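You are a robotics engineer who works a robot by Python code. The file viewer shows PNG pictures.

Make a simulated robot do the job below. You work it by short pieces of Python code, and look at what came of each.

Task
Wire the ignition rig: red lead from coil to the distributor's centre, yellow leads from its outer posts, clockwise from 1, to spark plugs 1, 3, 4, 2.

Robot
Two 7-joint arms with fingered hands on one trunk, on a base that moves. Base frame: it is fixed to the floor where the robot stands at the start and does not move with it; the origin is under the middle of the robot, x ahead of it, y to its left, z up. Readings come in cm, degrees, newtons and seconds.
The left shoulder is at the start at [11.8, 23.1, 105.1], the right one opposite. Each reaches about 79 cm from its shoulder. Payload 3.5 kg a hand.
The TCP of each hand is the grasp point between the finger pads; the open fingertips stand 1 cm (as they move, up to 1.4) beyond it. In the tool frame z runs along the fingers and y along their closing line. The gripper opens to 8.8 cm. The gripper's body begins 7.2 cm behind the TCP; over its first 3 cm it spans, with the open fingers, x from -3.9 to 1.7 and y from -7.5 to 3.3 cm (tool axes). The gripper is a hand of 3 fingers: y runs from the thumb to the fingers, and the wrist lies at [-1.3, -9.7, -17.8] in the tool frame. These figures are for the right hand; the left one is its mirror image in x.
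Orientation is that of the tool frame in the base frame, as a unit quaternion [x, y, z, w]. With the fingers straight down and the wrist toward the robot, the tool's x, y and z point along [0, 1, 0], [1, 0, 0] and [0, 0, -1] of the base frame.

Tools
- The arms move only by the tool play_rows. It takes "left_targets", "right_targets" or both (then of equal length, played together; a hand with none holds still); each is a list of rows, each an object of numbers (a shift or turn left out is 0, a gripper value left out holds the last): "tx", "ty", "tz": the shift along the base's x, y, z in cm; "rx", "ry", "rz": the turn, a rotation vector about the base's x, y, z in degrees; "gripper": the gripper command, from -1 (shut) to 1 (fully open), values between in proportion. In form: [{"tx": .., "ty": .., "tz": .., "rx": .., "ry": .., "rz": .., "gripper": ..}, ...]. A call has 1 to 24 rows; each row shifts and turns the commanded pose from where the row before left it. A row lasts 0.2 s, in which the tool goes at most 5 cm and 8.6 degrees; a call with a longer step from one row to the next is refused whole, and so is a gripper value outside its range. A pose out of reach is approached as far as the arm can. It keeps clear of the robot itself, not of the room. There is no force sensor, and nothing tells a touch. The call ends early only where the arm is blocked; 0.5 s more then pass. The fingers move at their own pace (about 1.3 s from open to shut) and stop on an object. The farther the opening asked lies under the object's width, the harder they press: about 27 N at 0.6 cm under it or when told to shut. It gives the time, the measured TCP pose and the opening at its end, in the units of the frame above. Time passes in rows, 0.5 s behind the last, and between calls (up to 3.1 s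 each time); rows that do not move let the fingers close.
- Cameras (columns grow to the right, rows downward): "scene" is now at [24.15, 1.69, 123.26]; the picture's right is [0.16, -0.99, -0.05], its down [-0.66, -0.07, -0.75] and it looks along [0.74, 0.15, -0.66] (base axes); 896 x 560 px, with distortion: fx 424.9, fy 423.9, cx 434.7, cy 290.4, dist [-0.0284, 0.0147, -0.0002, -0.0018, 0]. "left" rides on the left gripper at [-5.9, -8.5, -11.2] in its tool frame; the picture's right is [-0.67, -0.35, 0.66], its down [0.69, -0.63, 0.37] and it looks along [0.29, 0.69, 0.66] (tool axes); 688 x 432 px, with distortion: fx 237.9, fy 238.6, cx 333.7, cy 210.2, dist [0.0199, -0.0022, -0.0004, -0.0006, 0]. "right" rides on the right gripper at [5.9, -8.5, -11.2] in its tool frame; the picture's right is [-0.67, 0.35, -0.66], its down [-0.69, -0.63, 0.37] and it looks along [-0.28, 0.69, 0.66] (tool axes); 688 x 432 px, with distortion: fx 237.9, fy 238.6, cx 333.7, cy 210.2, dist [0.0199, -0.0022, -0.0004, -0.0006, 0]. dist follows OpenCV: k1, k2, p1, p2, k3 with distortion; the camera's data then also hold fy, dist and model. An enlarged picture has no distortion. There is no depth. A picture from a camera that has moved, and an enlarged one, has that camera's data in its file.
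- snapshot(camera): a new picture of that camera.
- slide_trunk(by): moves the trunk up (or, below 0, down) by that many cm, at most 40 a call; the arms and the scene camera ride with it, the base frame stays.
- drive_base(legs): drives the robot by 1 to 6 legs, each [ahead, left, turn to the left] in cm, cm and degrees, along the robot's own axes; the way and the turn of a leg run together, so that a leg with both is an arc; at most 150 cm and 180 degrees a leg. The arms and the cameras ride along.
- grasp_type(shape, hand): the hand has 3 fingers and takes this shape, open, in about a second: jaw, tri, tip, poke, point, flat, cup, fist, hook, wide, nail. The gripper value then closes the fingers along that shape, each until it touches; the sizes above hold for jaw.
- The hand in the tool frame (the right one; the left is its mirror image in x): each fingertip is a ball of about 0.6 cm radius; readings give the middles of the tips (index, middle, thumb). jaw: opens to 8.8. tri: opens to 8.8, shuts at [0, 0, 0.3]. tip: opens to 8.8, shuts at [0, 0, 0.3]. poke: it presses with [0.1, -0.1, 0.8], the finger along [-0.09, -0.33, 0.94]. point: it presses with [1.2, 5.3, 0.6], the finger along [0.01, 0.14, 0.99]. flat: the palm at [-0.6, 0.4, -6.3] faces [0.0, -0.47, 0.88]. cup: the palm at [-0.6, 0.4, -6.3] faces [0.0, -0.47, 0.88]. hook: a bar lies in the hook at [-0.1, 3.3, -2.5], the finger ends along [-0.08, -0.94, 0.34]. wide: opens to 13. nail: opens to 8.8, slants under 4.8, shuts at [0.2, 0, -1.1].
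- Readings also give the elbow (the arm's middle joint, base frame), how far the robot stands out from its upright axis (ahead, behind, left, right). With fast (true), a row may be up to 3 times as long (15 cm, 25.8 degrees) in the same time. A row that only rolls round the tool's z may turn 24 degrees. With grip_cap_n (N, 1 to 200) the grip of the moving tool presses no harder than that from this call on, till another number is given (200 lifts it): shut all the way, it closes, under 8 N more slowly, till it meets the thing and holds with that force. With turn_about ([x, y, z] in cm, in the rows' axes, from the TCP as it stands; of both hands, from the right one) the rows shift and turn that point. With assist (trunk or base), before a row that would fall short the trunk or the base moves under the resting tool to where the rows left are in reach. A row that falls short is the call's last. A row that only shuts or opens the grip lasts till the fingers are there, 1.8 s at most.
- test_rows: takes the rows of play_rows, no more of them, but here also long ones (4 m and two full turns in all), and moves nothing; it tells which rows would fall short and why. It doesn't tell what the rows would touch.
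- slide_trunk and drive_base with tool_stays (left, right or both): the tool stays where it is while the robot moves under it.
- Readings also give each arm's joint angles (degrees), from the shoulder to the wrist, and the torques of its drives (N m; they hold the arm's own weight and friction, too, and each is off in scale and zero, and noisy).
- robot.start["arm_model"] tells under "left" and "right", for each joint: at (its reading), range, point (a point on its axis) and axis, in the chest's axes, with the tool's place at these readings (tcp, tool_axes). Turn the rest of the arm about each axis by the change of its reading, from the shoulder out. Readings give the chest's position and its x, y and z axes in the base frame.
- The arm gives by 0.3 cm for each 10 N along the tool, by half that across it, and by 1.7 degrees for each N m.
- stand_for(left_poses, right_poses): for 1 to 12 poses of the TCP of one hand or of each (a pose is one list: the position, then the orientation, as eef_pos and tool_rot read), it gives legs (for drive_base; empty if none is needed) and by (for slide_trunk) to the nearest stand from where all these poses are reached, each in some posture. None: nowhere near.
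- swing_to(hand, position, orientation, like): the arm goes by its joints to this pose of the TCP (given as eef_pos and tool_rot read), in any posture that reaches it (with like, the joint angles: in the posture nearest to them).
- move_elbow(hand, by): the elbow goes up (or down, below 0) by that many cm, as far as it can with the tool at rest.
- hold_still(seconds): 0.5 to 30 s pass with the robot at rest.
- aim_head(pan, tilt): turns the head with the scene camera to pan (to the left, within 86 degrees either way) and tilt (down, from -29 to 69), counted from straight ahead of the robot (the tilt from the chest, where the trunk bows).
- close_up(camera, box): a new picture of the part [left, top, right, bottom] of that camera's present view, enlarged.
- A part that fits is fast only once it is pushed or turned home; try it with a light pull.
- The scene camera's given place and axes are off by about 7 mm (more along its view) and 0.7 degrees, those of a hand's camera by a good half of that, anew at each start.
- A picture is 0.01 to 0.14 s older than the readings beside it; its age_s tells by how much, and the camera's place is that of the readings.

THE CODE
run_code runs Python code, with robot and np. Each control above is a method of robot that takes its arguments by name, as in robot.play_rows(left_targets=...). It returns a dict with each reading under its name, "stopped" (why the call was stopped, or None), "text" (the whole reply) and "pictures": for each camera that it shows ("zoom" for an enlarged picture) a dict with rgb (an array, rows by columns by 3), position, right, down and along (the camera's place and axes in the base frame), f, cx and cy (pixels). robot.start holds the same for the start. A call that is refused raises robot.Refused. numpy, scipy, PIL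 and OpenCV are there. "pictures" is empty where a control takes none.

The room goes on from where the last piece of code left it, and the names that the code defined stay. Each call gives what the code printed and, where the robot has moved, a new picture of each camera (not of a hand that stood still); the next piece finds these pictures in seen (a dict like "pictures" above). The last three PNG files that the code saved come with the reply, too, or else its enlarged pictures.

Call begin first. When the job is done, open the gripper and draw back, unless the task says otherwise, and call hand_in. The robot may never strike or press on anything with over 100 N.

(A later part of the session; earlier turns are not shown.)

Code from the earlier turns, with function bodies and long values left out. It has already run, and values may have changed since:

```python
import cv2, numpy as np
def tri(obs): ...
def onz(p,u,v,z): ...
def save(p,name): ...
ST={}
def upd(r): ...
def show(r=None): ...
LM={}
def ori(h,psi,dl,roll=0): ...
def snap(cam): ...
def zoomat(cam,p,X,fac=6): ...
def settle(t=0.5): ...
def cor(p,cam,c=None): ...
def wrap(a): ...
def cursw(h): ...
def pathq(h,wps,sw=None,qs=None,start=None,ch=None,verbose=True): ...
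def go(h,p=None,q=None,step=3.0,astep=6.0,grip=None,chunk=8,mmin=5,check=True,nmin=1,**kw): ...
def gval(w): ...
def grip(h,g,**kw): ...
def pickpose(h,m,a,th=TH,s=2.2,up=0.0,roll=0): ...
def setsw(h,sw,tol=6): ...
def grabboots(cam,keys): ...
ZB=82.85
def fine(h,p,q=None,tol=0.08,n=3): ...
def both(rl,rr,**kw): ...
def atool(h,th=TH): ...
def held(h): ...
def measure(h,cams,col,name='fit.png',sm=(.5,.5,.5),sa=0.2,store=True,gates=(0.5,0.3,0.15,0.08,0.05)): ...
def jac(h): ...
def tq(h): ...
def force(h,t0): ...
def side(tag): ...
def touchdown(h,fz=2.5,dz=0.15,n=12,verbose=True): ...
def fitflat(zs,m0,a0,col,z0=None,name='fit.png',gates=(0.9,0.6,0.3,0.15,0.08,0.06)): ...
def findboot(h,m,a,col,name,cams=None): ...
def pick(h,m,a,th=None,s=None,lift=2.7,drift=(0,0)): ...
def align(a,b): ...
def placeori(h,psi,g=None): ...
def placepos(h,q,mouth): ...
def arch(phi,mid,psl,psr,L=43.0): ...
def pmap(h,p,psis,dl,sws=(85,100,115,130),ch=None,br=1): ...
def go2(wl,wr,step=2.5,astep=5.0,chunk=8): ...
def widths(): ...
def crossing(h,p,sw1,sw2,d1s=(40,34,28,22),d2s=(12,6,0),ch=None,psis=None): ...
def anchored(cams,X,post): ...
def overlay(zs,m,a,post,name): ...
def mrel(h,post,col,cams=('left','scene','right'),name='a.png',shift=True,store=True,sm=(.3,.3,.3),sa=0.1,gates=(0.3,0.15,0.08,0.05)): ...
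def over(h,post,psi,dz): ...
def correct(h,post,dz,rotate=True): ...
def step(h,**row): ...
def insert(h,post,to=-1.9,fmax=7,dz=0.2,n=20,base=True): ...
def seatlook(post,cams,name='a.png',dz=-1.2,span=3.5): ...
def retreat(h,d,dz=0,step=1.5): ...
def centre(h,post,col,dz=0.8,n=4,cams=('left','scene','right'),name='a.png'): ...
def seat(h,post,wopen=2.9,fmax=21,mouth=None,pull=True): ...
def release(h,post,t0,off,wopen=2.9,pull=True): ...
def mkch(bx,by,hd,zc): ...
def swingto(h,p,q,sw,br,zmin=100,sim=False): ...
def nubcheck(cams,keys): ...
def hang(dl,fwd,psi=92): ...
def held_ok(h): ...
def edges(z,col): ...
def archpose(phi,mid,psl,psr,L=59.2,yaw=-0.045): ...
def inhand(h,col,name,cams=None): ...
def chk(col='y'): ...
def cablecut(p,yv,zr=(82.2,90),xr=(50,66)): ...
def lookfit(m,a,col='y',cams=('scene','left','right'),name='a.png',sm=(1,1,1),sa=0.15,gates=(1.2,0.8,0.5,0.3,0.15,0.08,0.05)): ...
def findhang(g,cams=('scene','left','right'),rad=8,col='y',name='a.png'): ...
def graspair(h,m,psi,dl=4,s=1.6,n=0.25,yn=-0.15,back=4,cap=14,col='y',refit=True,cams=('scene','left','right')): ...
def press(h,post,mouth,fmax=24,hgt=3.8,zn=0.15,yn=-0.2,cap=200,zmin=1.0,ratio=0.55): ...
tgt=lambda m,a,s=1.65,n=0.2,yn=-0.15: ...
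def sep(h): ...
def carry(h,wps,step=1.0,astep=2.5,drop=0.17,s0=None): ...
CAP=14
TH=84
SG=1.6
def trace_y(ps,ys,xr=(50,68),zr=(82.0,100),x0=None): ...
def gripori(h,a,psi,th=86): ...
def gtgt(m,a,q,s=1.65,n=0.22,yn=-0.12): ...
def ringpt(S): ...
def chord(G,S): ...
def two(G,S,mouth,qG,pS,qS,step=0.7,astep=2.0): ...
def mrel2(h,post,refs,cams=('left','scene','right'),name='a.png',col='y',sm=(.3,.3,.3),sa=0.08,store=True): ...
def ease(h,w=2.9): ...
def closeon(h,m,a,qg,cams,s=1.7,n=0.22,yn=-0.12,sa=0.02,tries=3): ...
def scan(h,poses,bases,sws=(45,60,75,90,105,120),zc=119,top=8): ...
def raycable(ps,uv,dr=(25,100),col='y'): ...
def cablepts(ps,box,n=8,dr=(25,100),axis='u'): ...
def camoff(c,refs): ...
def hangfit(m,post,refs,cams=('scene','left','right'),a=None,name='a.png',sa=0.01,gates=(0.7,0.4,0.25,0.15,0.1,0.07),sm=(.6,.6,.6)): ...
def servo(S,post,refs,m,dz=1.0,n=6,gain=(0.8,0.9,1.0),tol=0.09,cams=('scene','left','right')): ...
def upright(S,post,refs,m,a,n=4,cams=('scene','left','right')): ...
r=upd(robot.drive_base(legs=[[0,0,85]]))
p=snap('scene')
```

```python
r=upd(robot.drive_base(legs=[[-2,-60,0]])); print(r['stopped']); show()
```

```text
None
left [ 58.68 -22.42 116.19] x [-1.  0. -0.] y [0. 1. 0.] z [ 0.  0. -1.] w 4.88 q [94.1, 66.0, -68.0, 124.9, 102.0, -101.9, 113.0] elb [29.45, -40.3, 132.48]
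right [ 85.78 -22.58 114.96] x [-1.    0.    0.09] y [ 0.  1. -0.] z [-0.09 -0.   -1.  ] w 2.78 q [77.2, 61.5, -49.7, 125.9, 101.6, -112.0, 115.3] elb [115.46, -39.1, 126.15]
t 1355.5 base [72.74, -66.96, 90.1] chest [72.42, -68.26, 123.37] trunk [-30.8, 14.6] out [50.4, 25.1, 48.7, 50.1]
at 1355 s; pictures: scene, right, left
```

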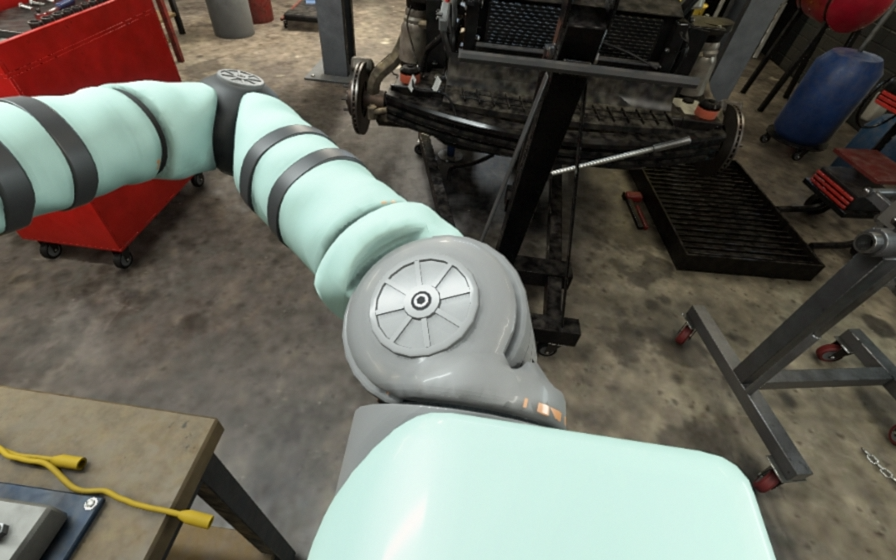

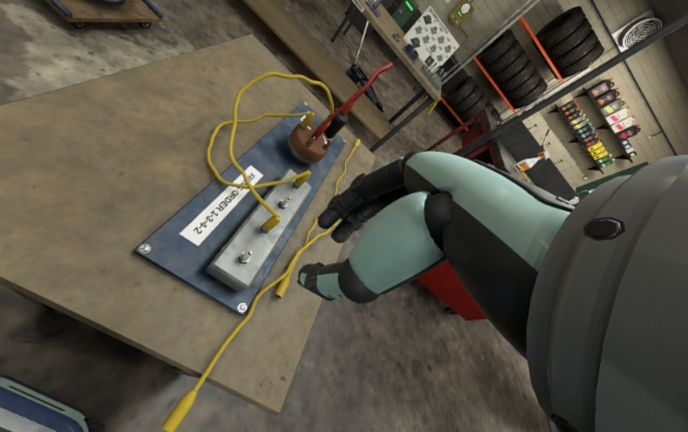

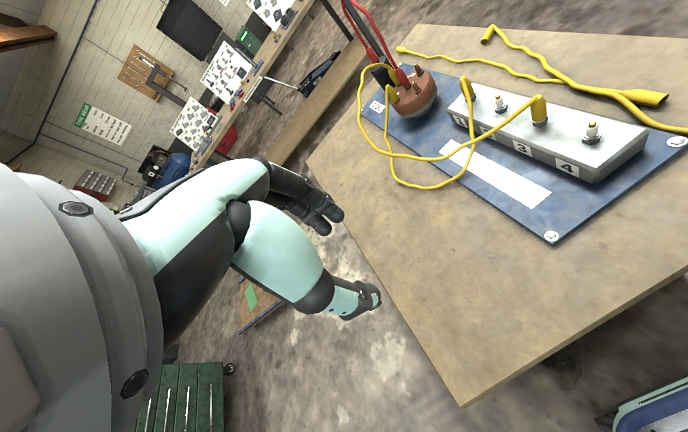

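```python
r=upd(robot.drive_base(legs=[[0,-57,0]])); print(r['stopped']); show()
r=upd(robot.aim_head(pan=-20,tilt=50))
if not r['stopped']:
    r=upd(robot.drive_base(legs=[[0,0,93]])); print(r['stopped']); show()
r=upd(robot.aim_head(pan=-70,tilt=55))
```

```text
None
left [116.2  -22.31 116.2 ] x [-1.    0.   -0.01] y [-0.  1.  0.] z [ 0.01  0.   -1.  ] w 4.88 q [94.1, 66.0, -68.0, 124.9, 102.0, -101.9, 113.0] elb [87.56, -40.37, 132.6]
right [143.16 -22.38 115.05] x [-1.    0.    0.09] y [-0.  1. -0.] z [-0.09 -0.   -1.  ] w 2.78 q [77.2, 61.5, -49.7, 125.9, 101.6, -112.0, 115.3] elb [172.97, -38.65, 125.63]
t 1358.9 base [130.22, -66.78, 90.4] chest [129.93, -68.05, 123.22] trunk [-30.8, 14.6] out [50.4, 25.0, 48.9, 49.8]
None
left [ 86.52 -83.82 116.06] x [ 0.07 -1.   -0.01] y [-1.   -0.07  0.  ] z [-0.    0.01 -1.  ] w 4.88 q [94.1, 66.0, -68.0, 124.9, 102.0, -101.9, 112.9] elb [106.24, -111.03, 132.48]
right [ 84.74 -56.92 115.04] x [ 0.07 -0.99  0.09] y [-1.   -0.07 -0.01] z [ 0.01 -0.08 -1.  ] w 2.78 q [77.2, 61.5, -49.7, 125.9, 101.6, -112.0, 115.3] elb [99.02, -25.76, 125.97]
t 1364.9 base [130.42, -66.7, -175.5] chest [131.13, -66.73, 123.31] trunk [-30.8, 14.6] out [50.4, 25.3, 48.8, 49.9]
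at 1366 s; pictures: scene, right, left
```

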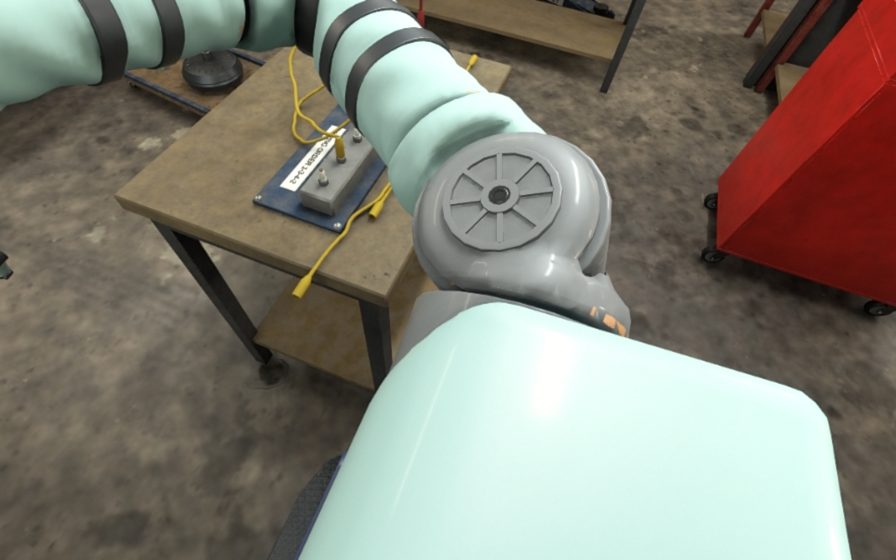

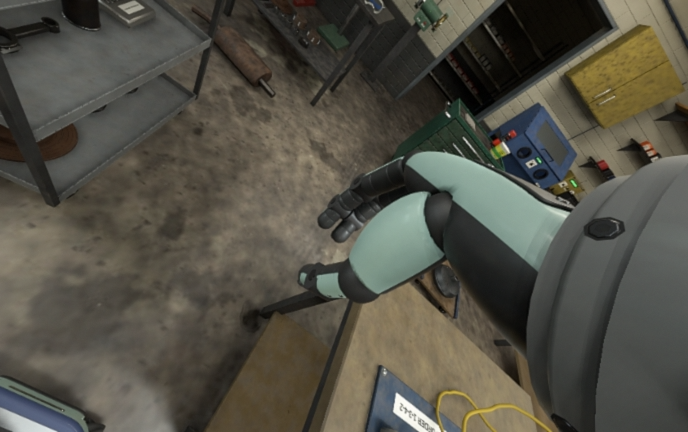

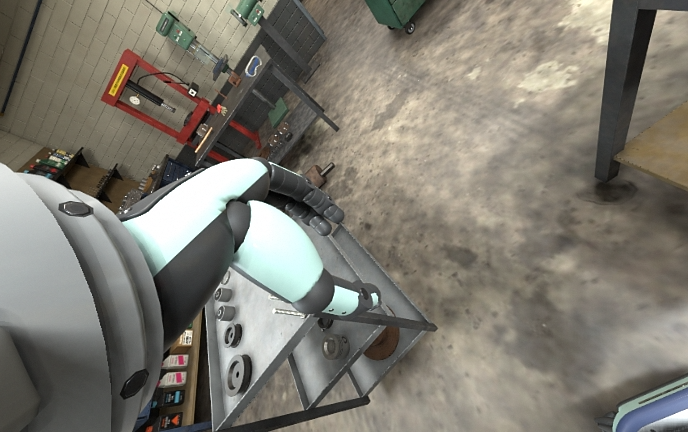

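```python
r=upd(robot.aim_head(pan=0,tilt=55))
r=upd(robot.drive_base(legs=[[-4.5,-50,0]])); print(r['stopped']); settle(); show()
```

```text
None
left [ 87.11 -33.01 116.12] x [ 0.08 -1.   -0.01] y [-1.   -0.08  0.  ] z [-0.    0.01 -1.  ] w 4.88 q [94.1, 66.0, -68.0, 124.9, 102.0, -101.9, 113.0] elb [107.08, -60.71, 132.33]
right [ 85.12  -6.31 114.86] x [ 0.08 -0.99  0.09] y [-1.   -0.08 -0.  ] z [ 0.01 -0.09 -1.  ] w 2.78 q [77.2, 61.5, -49.7, 125.9, 101.6, -112.0, 115.3] elb [98.98, 24.98, 125.89]
t 1372.2 base [130.57, -15.73, -175.0] chest [131.52, -15.69, 123.41] trunk [-30.8, 14.6] out [50.4, 25.8, 48.8, 50.0]
at 1372 s; pictures: scene, right, left
```

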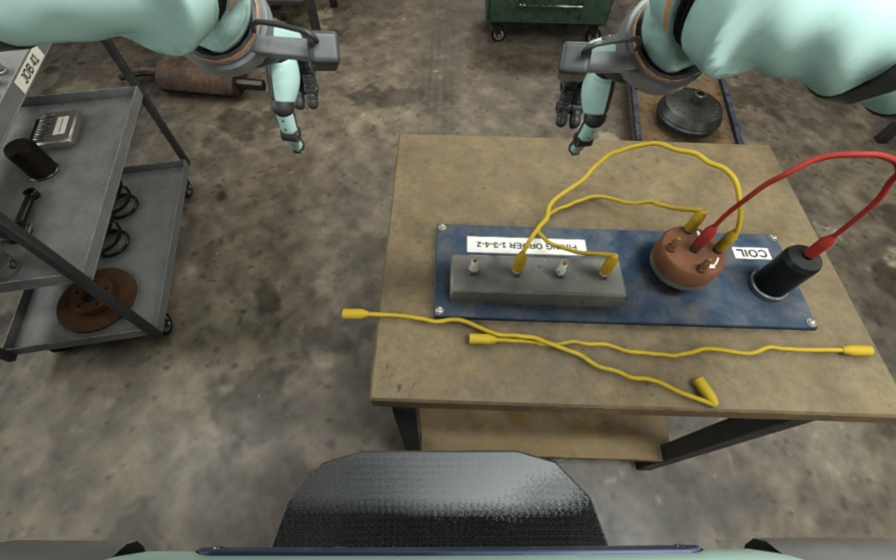

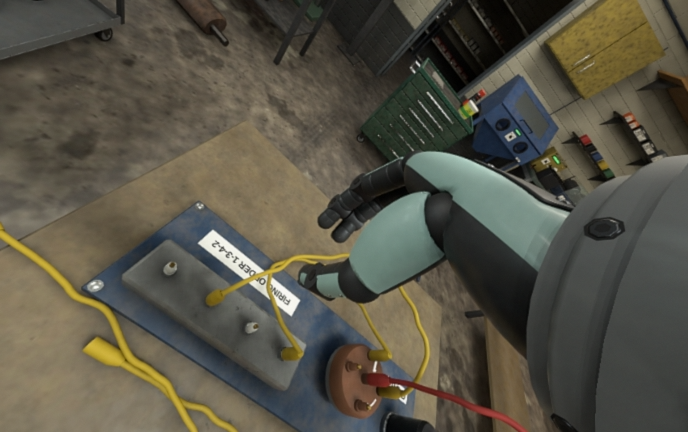

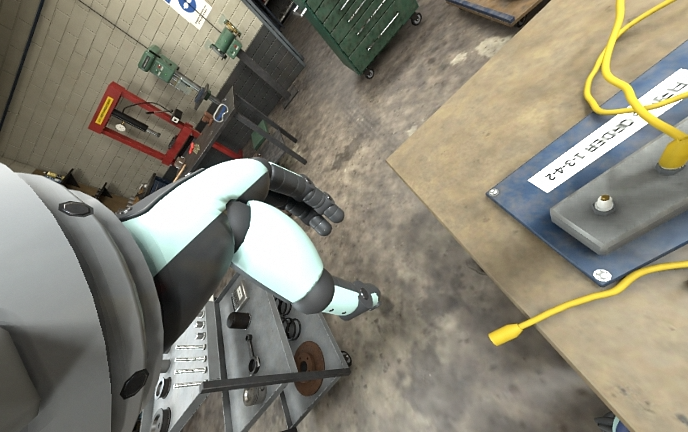

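```python
nubcheck(['scene','right','left'],['DB','DR','P2','P4'])
ps=[cor(snap(c),c) for c in ('scene','left','right')]
m0=tri([(ps[0],343,314),(ps[1],490,340)]); t0_=tri([(ps[0],368,314),(ps[1],522,327)])
print(m0,t0_)
for uv in [(400,316),(440,321),(465,321),(500,335),(540,340),(580,356),(620,373),(660,383),(700,398),(716,404),(699,381),(470,339),(497,340),(872,351),(843,351)]:
    print(uv,onz(ps[0],*uv,82.5))
z=zoomat('scene',ps[0],LM['DC'],5); save(z,'a.png')
z=zoomat('scene',ps[0],onz(ps[0],700,392,83),5); save(z,'b.png')
z=zoomat('scene',ps[0],onz(ps[0],510,338,83),5); save(z,'c.png')
```

```text
scene DB offset (base axes) [-0.12 -0.32  0.09] 1.9
scene DR offset (base axes) [-0.13 -0.3   0.09] 1.88
scene P2 offset (base axes) [-0.15 -0.27  0.1 ] 1.42
scene P4 offset (base axes) [-0.16 -0.22  0.1 ] 1.36
right DB offset (base axes) [ 0.18  0.14 -0.15] 2.1
right DR offset (base axes) [ 0.15  0.13 -0.12] 2.02
right P2 offset (base axes) [ 0.14  0.09 -0.13] 1.52
right P4 offset (base axes) [ 0.14  0.08 -0.12] 1.58
left P4 offset (base axes) [-0.04 -0.15  0.12] 2.05
(array([ 90.73, -34.93,  81.35]), array([0.04, 0.04])) (array([ 91.15, -30.28,  83.02]), array([0.16, 0.16]))
(400, 316) [ 90.85 -25.36  82.5 ]
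(440, 321) [ 91.19 -18.88  82.5 ]
(465, 321) [ 90.85 -14.9   82.5 ]
(500, 335) [92.83 -9.29 82.5 ]
(540, 340) [93.16 -3.02 82.5 ]
(580, 356) [95.33  3.03 82.5 ]
(620, 373) [97.59  8.87 82.5 ]
(660, 383) [98.68 14.68 82.5 ]
(700, 398) [100.51  20.22  82.5 ]
(716, 404) [101.23  22.38  82.5 ]
(699, 381) [97.89 20.65 82.5 ]
(470, 339) [ 93.91 -13.96  82.5 ]
(497, 340) [93.72 -9.75 82.5 ]
(872, 351) [90.67 49.06 82.5 ]
(843, 351) [91.07 44.52 82.5 ]
at 1372 s; pictures: a.png, b.png, c.png
```

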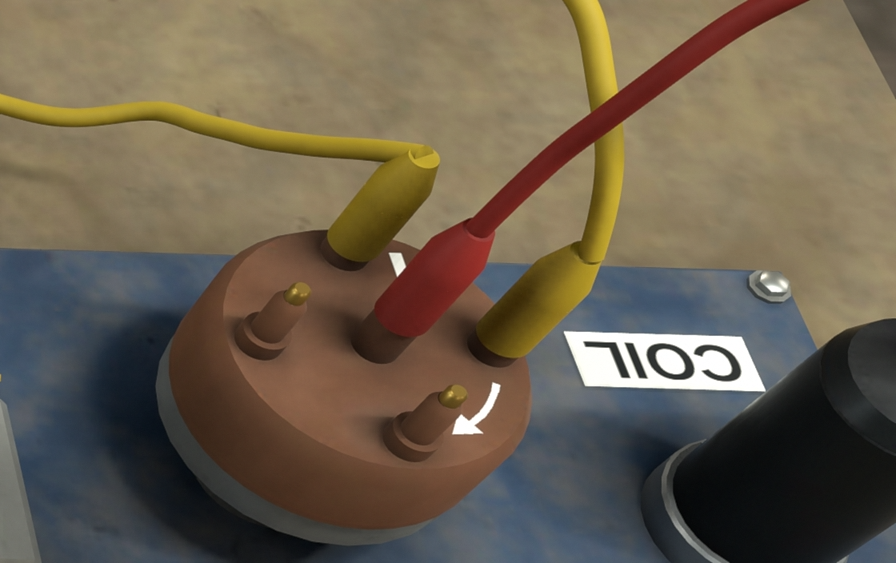

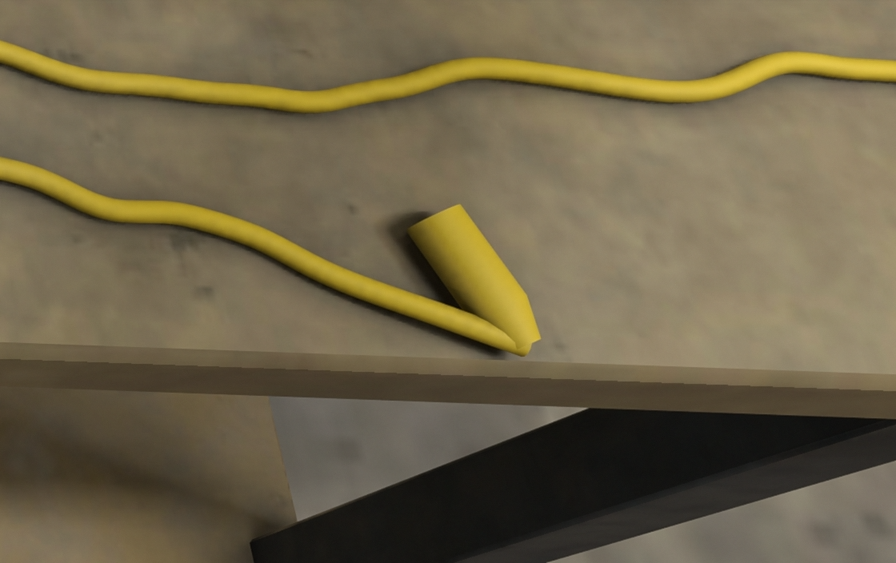

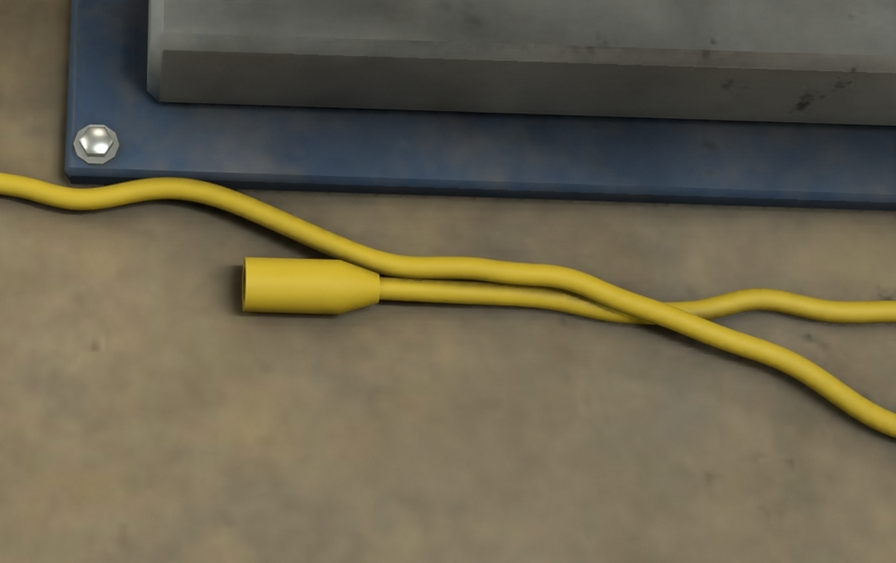

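```python
upd(robot.grasp_type(shape='tri',hand='left')); upd(robot.grasp_type(shape='jaw',hand='right'))
grip('left',gval(3.6),grip_cap_n=14); grip('right',gval(4.6)); settle()
a0=(m0[0]-t0_[0]); a0/=np.linalg.norm(a0)
m,a=lookfit(m0[0],a0,'y',('scene','left'),name='a.png')
qg=ori('left',np.degrees(np.arctan2(-a[1],-a[0])),96)
print(m,a, np.degrees(np.arccos(qg.inv().apply(a)[2])))
pathq('left',[(m+[0,1.6,10],qg),(m+[0,1.6,0],qg),([95,-28,100],qg)])
qS=ori('right',-95,90)
pathq('right',[([95,-6,102],qS),([95,-6,88],qS),([90,10,127],qS),([83,20,127],qS)])
print(cursw('left'),cursw('right'))
```

```text
mouth [ 90.88 -34.56  81.81] axis [-0.016, -0.98, -0.199] n [169, 174] 
[ 90.88 -34.56  81.81] [-0.02 -0.98 -0.2 ] 72.50206383118231
   left [ 90.88 -32.96  91.81] sw 96 [ 69  54 -89 126  56 -94 120] minmargin 14 ez 119 jump 5
   left [ 90.88 -32.96  81.81] sw 96 [ 60  46 -95 112  40 -84 120] minmargin 14 ez 113 jump 5
   left [ 95. -28. 100.] sw 96 [  82   49  -86  137   79 -113  138] minmargin 7 ez 113 jump 7
   right [ 95.  -6. 102.] sw 82 [  66   52  -68  144   95 -138  159] minmargin 0 ez 118 jump 8
   right [95. -6. 88.] sw 82 [  54   47  -85  131   56 -116  147] minmargin 0 ez 111 jump 9
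   right [ 90.  10. 127.] sw 82 [  78   93  -32  127  131 -120  105] minmargin -3 ez 111 jump 9
   right [ 83.  20. 127.] sw 82 [  68   98  -33  107  120 -103   73] minmargin -3 ez 111 jump 9
96.36536682041039 82.25324593096528
at 1378 s; pictures: scene, right, left, a.png
```

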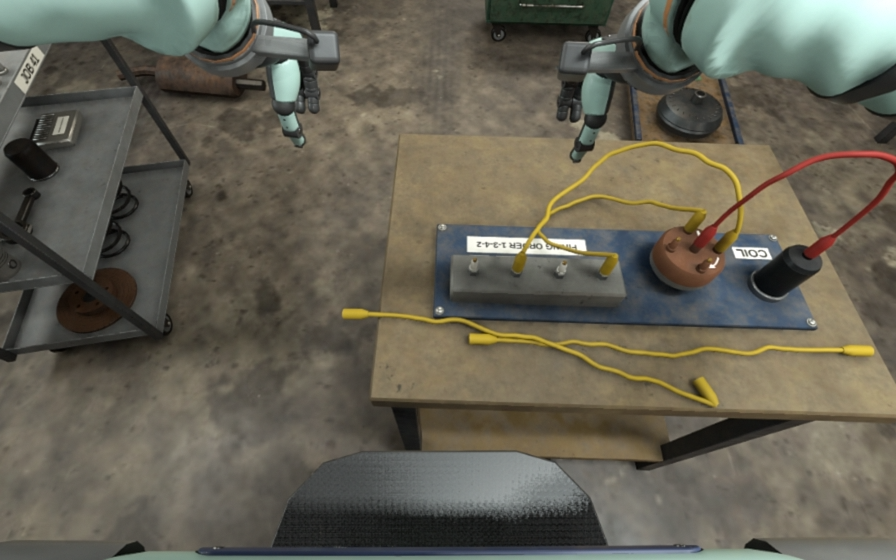

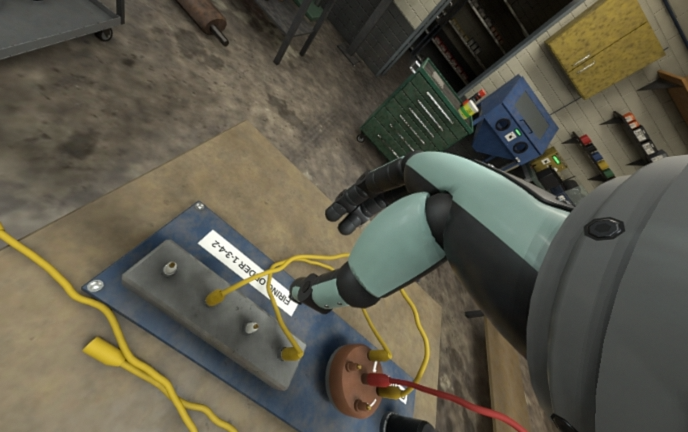

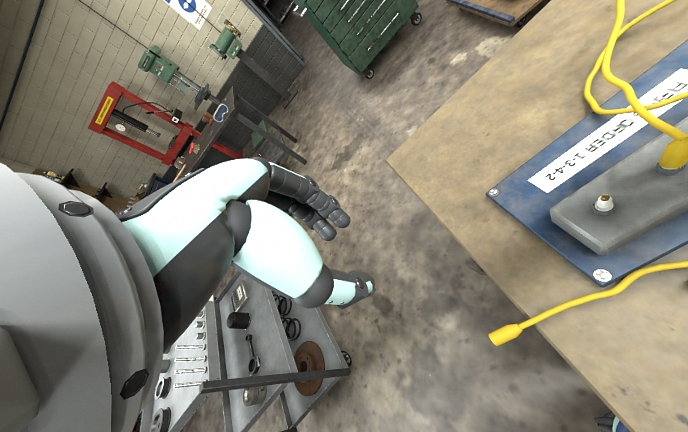

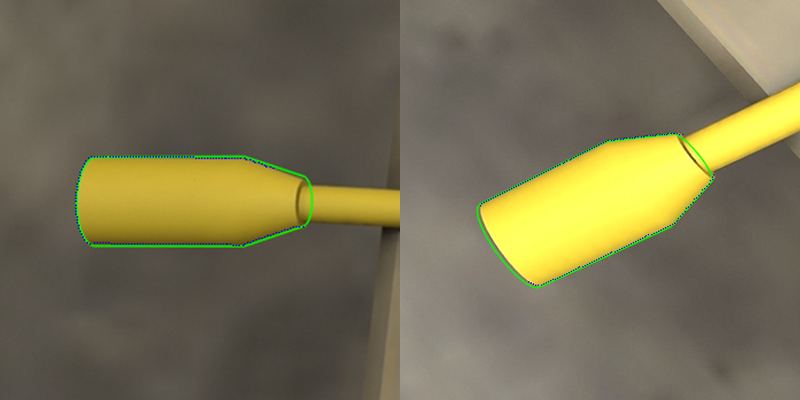

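```python
mD,aD=m.copy(),a.copy()
qg=ori('left',89,82)
print(np.degrees(np.arccos(qg.inv().apply(aD)[2])))
bases=[(x,y,185,z) for x in(132,137,142) for y in(-16,-6,4) for z in (123,)]
print('left lifter'); _=scan('left',[(mD+[0,1.6,10],qg),(mD+[0,1.6,0],qg),([94,-28,100],ori('left',89,92))],bases,sws=(90,105),top=6)
print('right S'); _=scan('right',[([95,-6,102],qS),([95,-6,88],qS),([90,8,124],qS),([83,20,127],qS),([88,0,111],qS),([85,-3,108],qS)],bases,sws=(75,90,105),top=8)
print('left G DB')
for psi in (136,150,165):
    q=ori('left',psi,4); P=LM['DB']+[0,0,1.1]; zz=q.apply([0,0,1])
    _=scan('left',[(P-8*zz+[0,0,2],q),(P,q),(P-[0,0,1.3],q)],bases,sws=(90,105),top=3)
print('left G P4')
for psi in (136,150,165):
    q=ori('left',psi,4); P=LM['P4']+[0,0,1.1]; zz=q.apply([0,0,1])
    _=scan('left',[(P-8*zz+[0,0,4],q),(P,q),(P-[0,0,1.3],q)],bases,sws=(90,105),top=3)
```

```text
86.50206232836629
left lifter
31 ((142, -16, 185, 123), 90, 0, 111, 6, [65, 52, -74, 103, 58, -65, 93], [78, 47, -74, 113, 73, -94, 108])
31 ((142, -16, 185, 123), 105, 0, 115, 6, [78, 54, -92, 103, 56, -56, 102], [92, 49, -91, 113, 73, -82, 113])
30 ((142, 4, 185, 123), 90, 0, 111, 7, [45, 69, -51, 93, 76, -49, 48], [55, 75, -54, 114, 73, -73, 73])
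27 ((142, -6, 185, 123), 90, 0, 111, 6, [55, 63, -63, 101, 63, -56, 73], [68, 63, -67, 117, 71, -84, 93])
27 ((142, -6, 185, 123), 105, 0, 115, 6, [70, 66, -85, 102, 59, -45, 82], [85, 66, -88, 117, 69, -72, 98])
27 ((142, 4, 185, 123), 105, 0, 115, 8, [60, 74, -75, 94, 75, -37, 53], [76, 79, -82, 114, 70, -60, 78])
right S
33 ((142, 4, 185, 123), 90, 0, 115, 7, [90, 20, -77, 94, 87, -114, 139], [94, 25, -72, 77, 87, -103, 115])
32 ((142, 4, 185, 123), 105, 0, 119, 7, [100, 22, -88, 94, 90, -101, 139], [103, 27, -85, 77, 92, -92, 115])
28 ((142, -6, 185, 123), 75, 0, 109, 8, [72, 34, -62, 112, 85, -128, 137], [79, 37, -56, 94, 83, -115, 111])
27 ((142, -6, 185, 123), 90, 0, 114, 7, [84, 38, -75, 112, 86, -114, 138], [89, 42, -70, 94, 87, -102, 113])
27 ((142, -6, 185, 123), 105, 0, 119, 6, [97, 40, -89, 112, 86, -100, 139], [100, 45, -86, 94, 90, -89, 113])
22 ((142, 4, 185, 123), 75, 0, 110, 7, [80, 17, -66, 94, 83, -127, 138], [86, 21, -59, 77, 80, -114, 113])
20 ((142, -16, 185, 123), 75, 0, 109, 7, [62, 51, -54, 124, 82, -122, 126], [70, 52, -49, 103, 84, -110, 102])
20 ((137, 4, 185, 123), 105, 0, 119, 6, [101, 21, -88, 103, 94, -108, 151], [104, 29, -85, 90, 94, -99, 127])
left G DB
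13 ((132, 4, 185, 123), 90, 0, 108, 11, [72, 3, -106, 91, 22, -124, -114], [69, -10, -105, 60, 9, -98, -122])
13 ((132, 4, 185, 123), 90, 1, 108, 11, [72, 3, -106, 91, 115, 124, -20], [69, -10, -105, 60, 129, 98, -3])
10 ((132, 4, 185, 123), 105, 0, 110, 11, [82, -1, -114, 91, 37, -128, -100], [77, -13, -114, 60, 22, -101, -113])
1 ((132, 4, 185, 123), 90, 0, 108, 13, [74, -10, -106, 80, 50, -146, -95], [69, -22, -106, 43, 23, -108, -117])
1 ((132, 4, 185, 123), 90, 1, 108, 13, [74, -10, -106, 80, 112, 146, -32], [69, -22, -106, 43, 134, 108, -6])
left G P4
39 ((142, 4, 185, 123), 90, 1, 106, 6, [37, 58, -68, 105, 112, 56, 11], [47, 41, -80, 82, 108, 59, 19])
39 ((142, -6, 185, 123), 105, 0, 109, 7, [65, 46, -102, 105, -13, -88, -123], [65, 27, -104, 78, -14, -81, -117])
39 ((142, -6, 185, 123), 105, 1, 109, 7, [65, 46, -102, 105, 115, 88, 6], [65, 27, -104, 78, 120, 81, 17])
39 ((142, -6, 185, 123), 105, 0, 109, 8, [71, 35, -108, 105, 16, -119, -107], [68, 20, -107, 75, 8, -100, -112])
39 ((142, -6, 185, 123), 90, 0, 106, 8, [59, 37, -94, 105, 3, -111, -123], [60, 22, -94, 75, -4, -94, -123])
39 ((142, -6, 185, 123), 90, 1, 106, 8, [59, 37, -94, 105, 111, 111, -15], [60, 22, -94, 75, 120, 94, 1])
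36 ((142, 4, 185, 123), 90, 0, 106, 7, [56, 42, -92, 108, 15, -126, -113], [56, 29, -91, 78, 4, -105, -118])
36 ((142, 4, 185, 123), 90, 1, 106, 7, [56, 42, -92, 108, 105, 126, -23], [56, 29, -91, 78, 118, 105, -5])
28 ((142, 4, 185, 123), 105, 0, 109, 7, [68, 40, -107, 107, 32, -136, -96], [65, 27, -104, 78, 18, -111, -107])
at 1378 s; pictures: none, as the robot has not moved
```

```python
import io,contextlib
def best(h,poses,b,sws=(90,105),k=None):
    with contextlib.redirect_stdout(io.StringIO()):
        r=scan(h,poses,[b],sws=sws,top=0)
    r=[x for x in r if k is None or x[3]==k]
    return (round(r[0][0]),r[0][2]) if r else (-1,0)
def Gp(post,psi,h='left'):
    q=ori(h,psi,4); P=LM[post]+[0,0,1.1]; zz=q.apply([0,0,1])
    return [(P-8*zz+[0,0,2],q),(P,q),(P-[0,0,1.3],q)]
Sp=[([88,14,127],qS),([83,20,127],qS),([83,20,122],qS),([88,0,111],qS),([85,-3,108],qS)]
for b in [(x,y,hd,123) for x in (134,140) for y in (8,16,24) for hd in (185,200)]:
    print(b,'S',best('right',Sp,b,(75,90,105),0),'DB',[best('left',Gp('DB',p),b,k=1) for p in (136,150,165)],'P4',[best('left',Gp('P4',p),b,k=1) for p in (150,170)])
```

```text
(134, 8, 185, 123) S (32, 105) DB [(21, 90), (10, 90), (-1, 0)] P4 [(26, 90), (11, 90)]
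(134, 8, 200, 123) S (18, 105) DB [(4, 90), (-1, 0), (-1, 0)] P4 [(35, 105), (32, 90)]
(134, 16, 185, 123) S (29, 105) DB [(36, 90), (17, 90), (-1, 0)] P4 [(30, 90), (26, 90)]
(134, 16, 200, 123) S (20, 105) DB [(21, 90), (12, 90), (-1, 0)] P4 [(39, 90), (35, 105)]
(134, 24, 185, 123) S (4, 105) DB [(30, 105), (26, 90), (-1, 0)] P4 [(38, 90), (29, 90)]
(134, 24, 200, 123) S (24, 105) DB [(35, 90), (27, 90), (14, 90)] P4 [(47, 105), (38, 90)]
(140, 8, 185, 123) S (43, 105) DB [(17, 90), (4, 90), (-1, 0)] P4 [(35, 90), (31, 90)]
(140, 8, 200, 123) S (31, 105) DB [(-1, 0), (-1, 0), (-1, 0)] P4 [(46, 90), (38, 90)]
(140, 16, 185, 123) S (25, 105) DB [(34, 90), (25, 90), (12, 90)] P4 [(39, 90), (35, 90)]
(140, 16, 200, 123) S (35, 105) DB [(14, 90), (3, 90), (-1, 0)] P4 [(50, 90), (42, 90)]
(140, 24, 185, 123) S (-1, 0) DB [(40, 90), (40, 90), (13, 90)] P4 [(46, 105), (38, 90)]
(140, 24, 200, 123) S (29, 105) DB [(29, 90), (21, 90), (9, 90)] P4 [(52, 105), (43, 90)]
at 1378 s; pictures: none, as the robot has not moved
```

```python
def driveto(x,y,hd=None,**kw):
    bx,by,h0=ST['robot x, y, heading']; t=np.radians(h0); d=np.array([x-bx,y-by])
    leg=[float(d@[np.cos(t),np.sin(t)]),float(d@[-np.sin(t),np.cos(t)]),0.0]
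    legs=[leg]
    if hd is not None and abs(wrap(hd-h0))>1.5: legs.append([0,0,float(wrap(hd-h0))])
    r=upd(robot.drive_base(legs=legs,**kw)); 
    if r['stopped']: print('STOPPED',r['stopped'])
    settle(); print('base',ST['robot x, y, heading']); return r
driveto(141,-5)
upd(robot.aim_head(pan=0,tilt=45))
go('left',mD+[0,1.6,8],qg); go('right',[94,-4,108],qS); settle(); show()
m,a=lookfit(mD,aD,'y',('scene','left','right'),name='a.png')
```

```text
base [140.64, -4.95, -175.3]
left [ 90.87 -33.17  90.01] x [-0.02 -0.99 -0.14] y [-1.    0.02  0.  ] z [ 0.    0.14 -0.99] w 3.58 q [53.9, 64.5, -68.9, 101.2, 58.8, -50.5, 75.0] elb [121.84, -53.79, 116.79]
right [ 94.12  -4.09 107.84] x [-0.08 -1.   -0.  ] y [-1.    0.08 -0.  ] z [ 0. -0. -1.] w 4.6 q [84.3, 40.7, -67.3, 114.0, 95.5, -122.1, 137.6] elb [104.49, 25.22, 124.53]
t 1386.5 base [140.63, -4.96, -175.3] chest [141.68, -5.05, 123.16] trunk [-30.8, 14.6] out [57.6, 25.1, 53.6, 38.7]
mouth [ 91.11 -34.35  82.1 ] axis [-0.06, -0.969, -0.241] n [166, 135]
at 1387 s; pictures: scene, right, left, a.png
```

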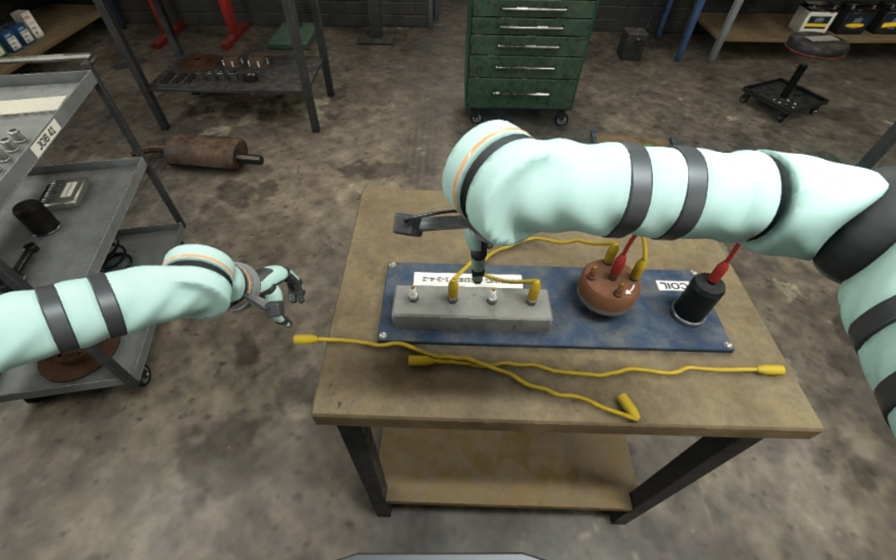

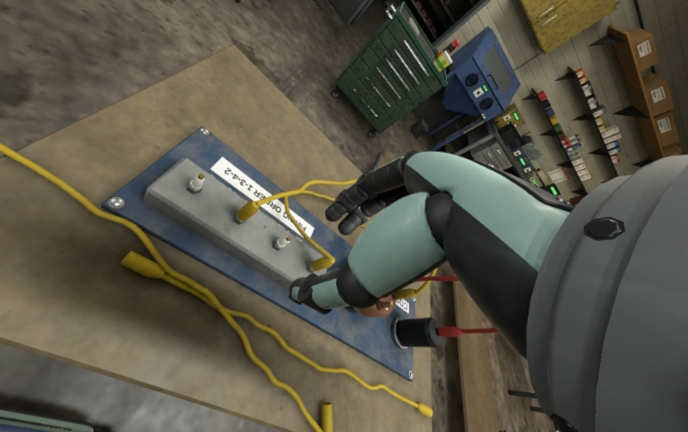

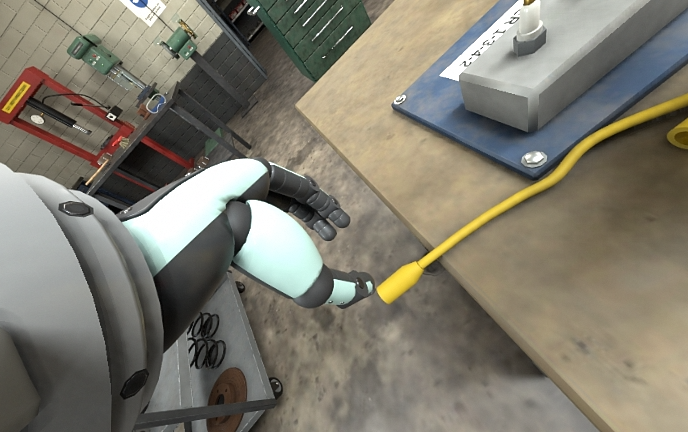

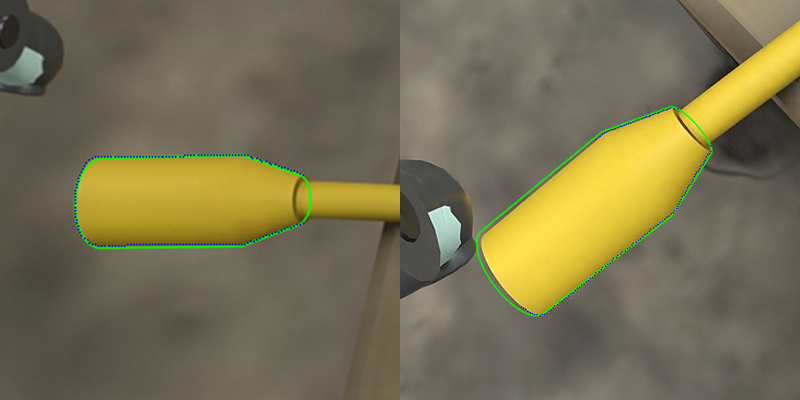

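```python
mm=(m+mD)/2; aa=(a+aD)/2; aa/=np.linalg.norm(aa)
qg=ori('left',88,81)
T=gtgt(mm,aa,qg,s=1.7,n=0.25); go('left',T+[0,0,2.0],qg,step=1.5); settle()
m1,a1=lookfit(mm,aa,'y',('left',),name='a.png',sm=(.4,.4,.4),sa=0.08,gates=(0.6,0.4,0.25,0.15,0.08,0.05))
m2,a2=lookfit(mm,aa,'y',('left','scene'),name='b.png',sm=(.4,.4,.4),sa=0.08,gates=(0.6,0.4,0.25,0.15,0.08,0.05))
print(camoff('scene',['P4','P2']),camoff('left',['P4','P2']))
```

```text
mouth [ 90.84 -34.55  81.37] axis [-0.028, -0.982, -0.189] n [133] 
mouth [ 91.13 -34.4   82.16] axis [-0.146, -0.943, -0.301] n [74, 59] 
(array([-0.13, -0.24,  0.11]), 2) (array([0., 0., 0.]), 0)
at 1389 s; pictures: scene, left, a.png, b.png
```

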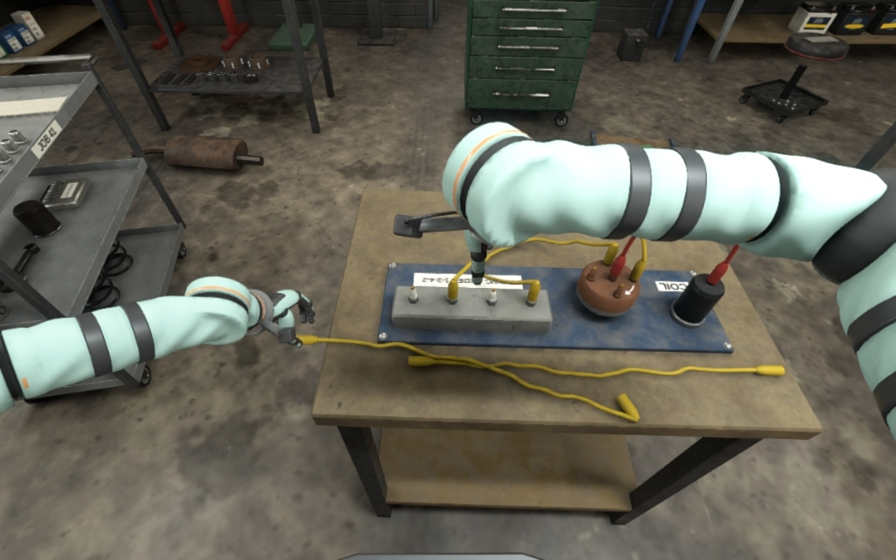

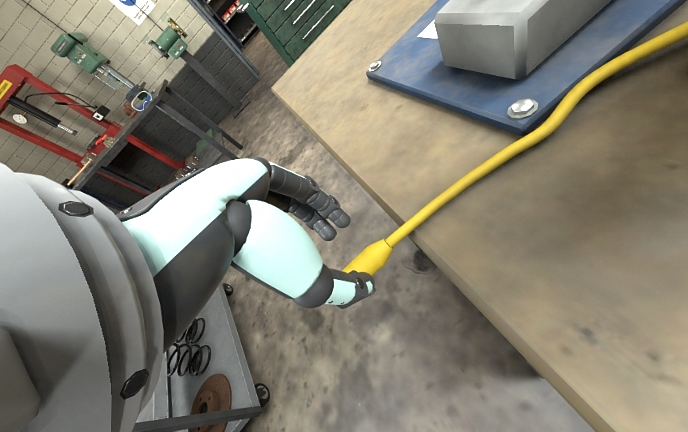

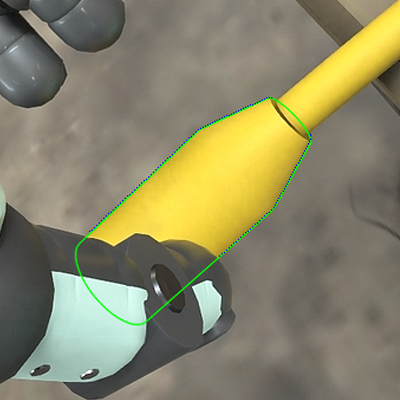

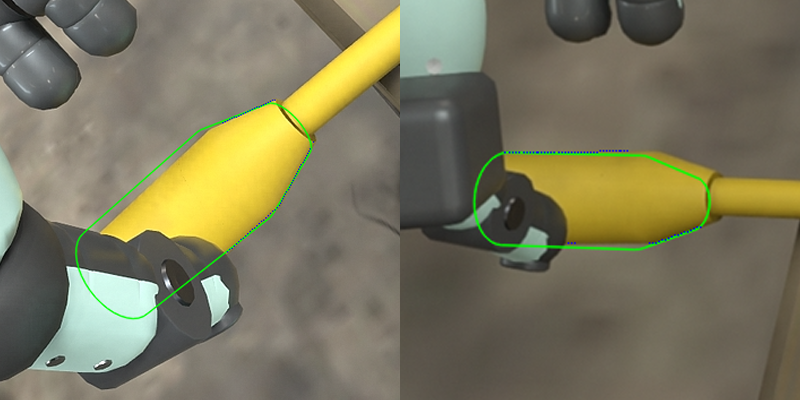

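```python
ok=closeon('left',m1,a1,qg,('left',),s=1.7,n=0.25); print(ok)
```

```text
fine [0.06 0.03 0.02]
mouth [ 90.81 -34.51  81.37] axis [-0.051, -0.977, -0.209] n [174] 
tool [-0.01 -0.07  0.24]
closed 2.47 1.23 [[-0.73, 1.18, 0.33], [0.72, 1.12, 0.29], [-0.01, -1.32, 0.2]]
left s 1.7 nearest [-0.   -0.08  0.11] theta 90 ay 0.005 n [164] w 1.23
True
at 1395 s; pictures: scene, left, b.png, a.png
```

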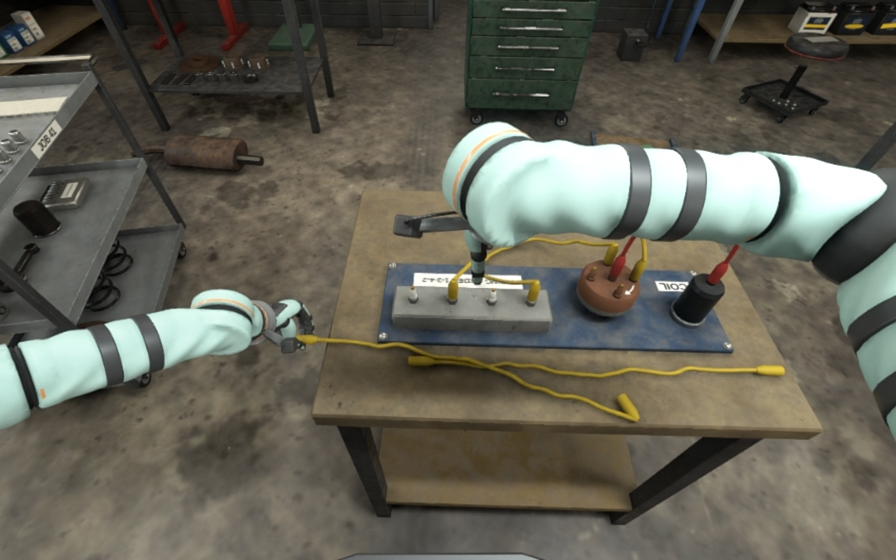

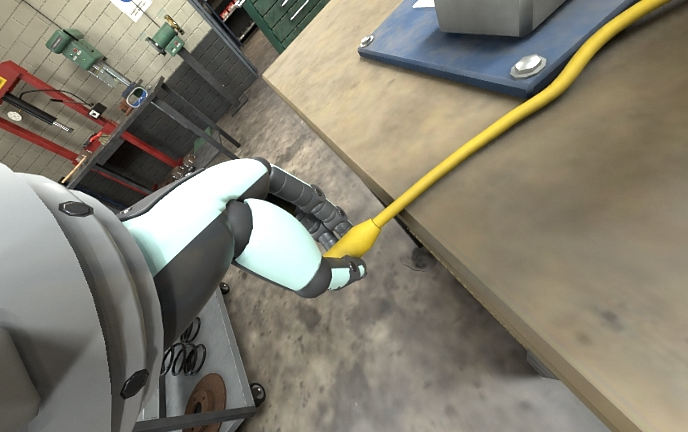

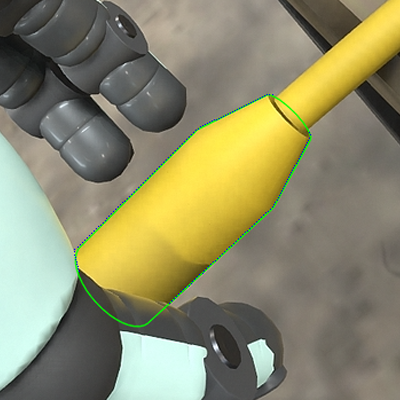

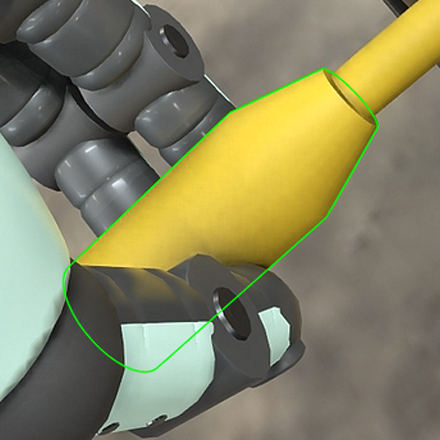

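```python
ok=carry('left',[([91.3,-32.3,84.5],ori('left',88,84)),([92.5,-31,88],ori('left',87,88)),([94,-29.5,92],ori('left',87,92)),([95,-28,96],ori('left',88,96))],step=0.8,astep=1.5)
print(ok); settle(); inhand('left','y','a.png')
```

```text
at [ 91.3 -32.3  84.5] sep 2.42 1.23
  at [ 92.5 -31.   88. ] sep 2.42 1.22
  at [ 94.  -29.5  92. ] sep 2.35 1.22
  at [ 95 -28  96] sep 2.3 1.22
grip changed
False
left s 1.43 nearest [-0.05 -0.17 -0.11] theta 106 ay -0.09 n [165] w 1.22
at 1402 s; pictures: scene, left, a.png
```

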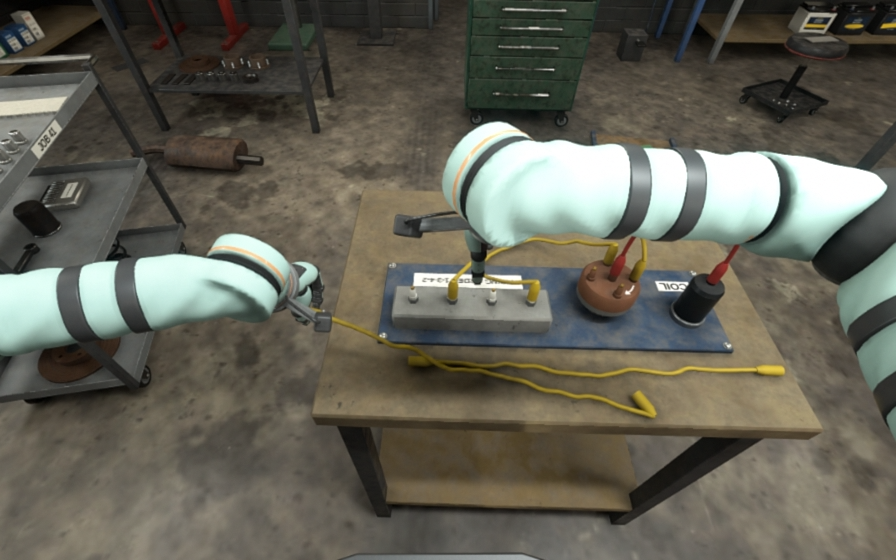

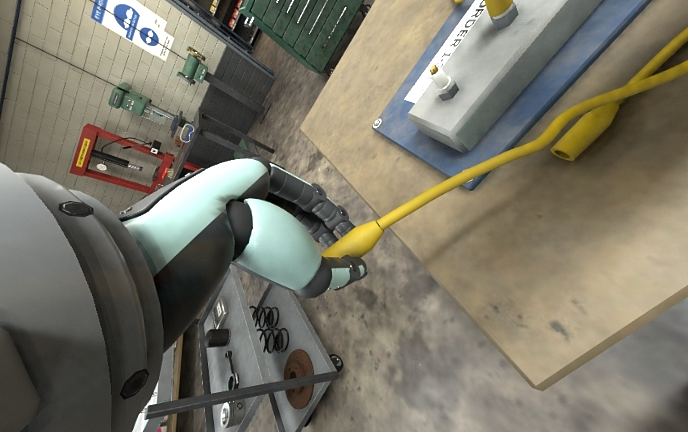

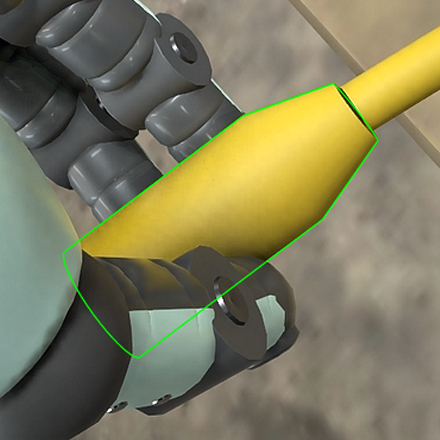

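```python
ok=carry('left',[([95,-28.3,96.5],ori('left',88,104))],step=0.8,astep=1.5); settle()
ps=[cor(snap(c),c) for c in ('left','right','scene')]
save(ps[0],'a.png'); save(ps[1],'b.png'); print(held('left'))
out=cablepts(ps,(400,20,680,260),n=9,dr=(8,60))
```

```text
at [ 95.  -28.3  96.5] sep 2.3 1.22
(array([ 95.18, -29.5 ,  97.24]), array([ 0.07, -0.87,  0.5 ]))
[400.  211.5] [ 99.35 -22.44  99.93] 1.2
[435. 189.] [ 95.18 -22.36  93.34] -0.61
[470.  168.5] [ 95.24 -20.43  92.03] -0.64
[505.  150.5] [ 95.49 -18.69  90.9 ] -0.63
[540.  133.5] [ 95.91 -17.13  90.1 ] -0.7
[575.  103.5] [ 95.77 -15.1   89.29] -0.69
[610.  96.] [ 94.74 -12.83  84.64] -1.98
[645.   68.5] [ 95.32 -11.39  85.29] -1.39
[680.   35.5] [ 96.2  -10.68  87.25] -1.19
at 1404 s; pictures: scene, left, a.png, b.png
```

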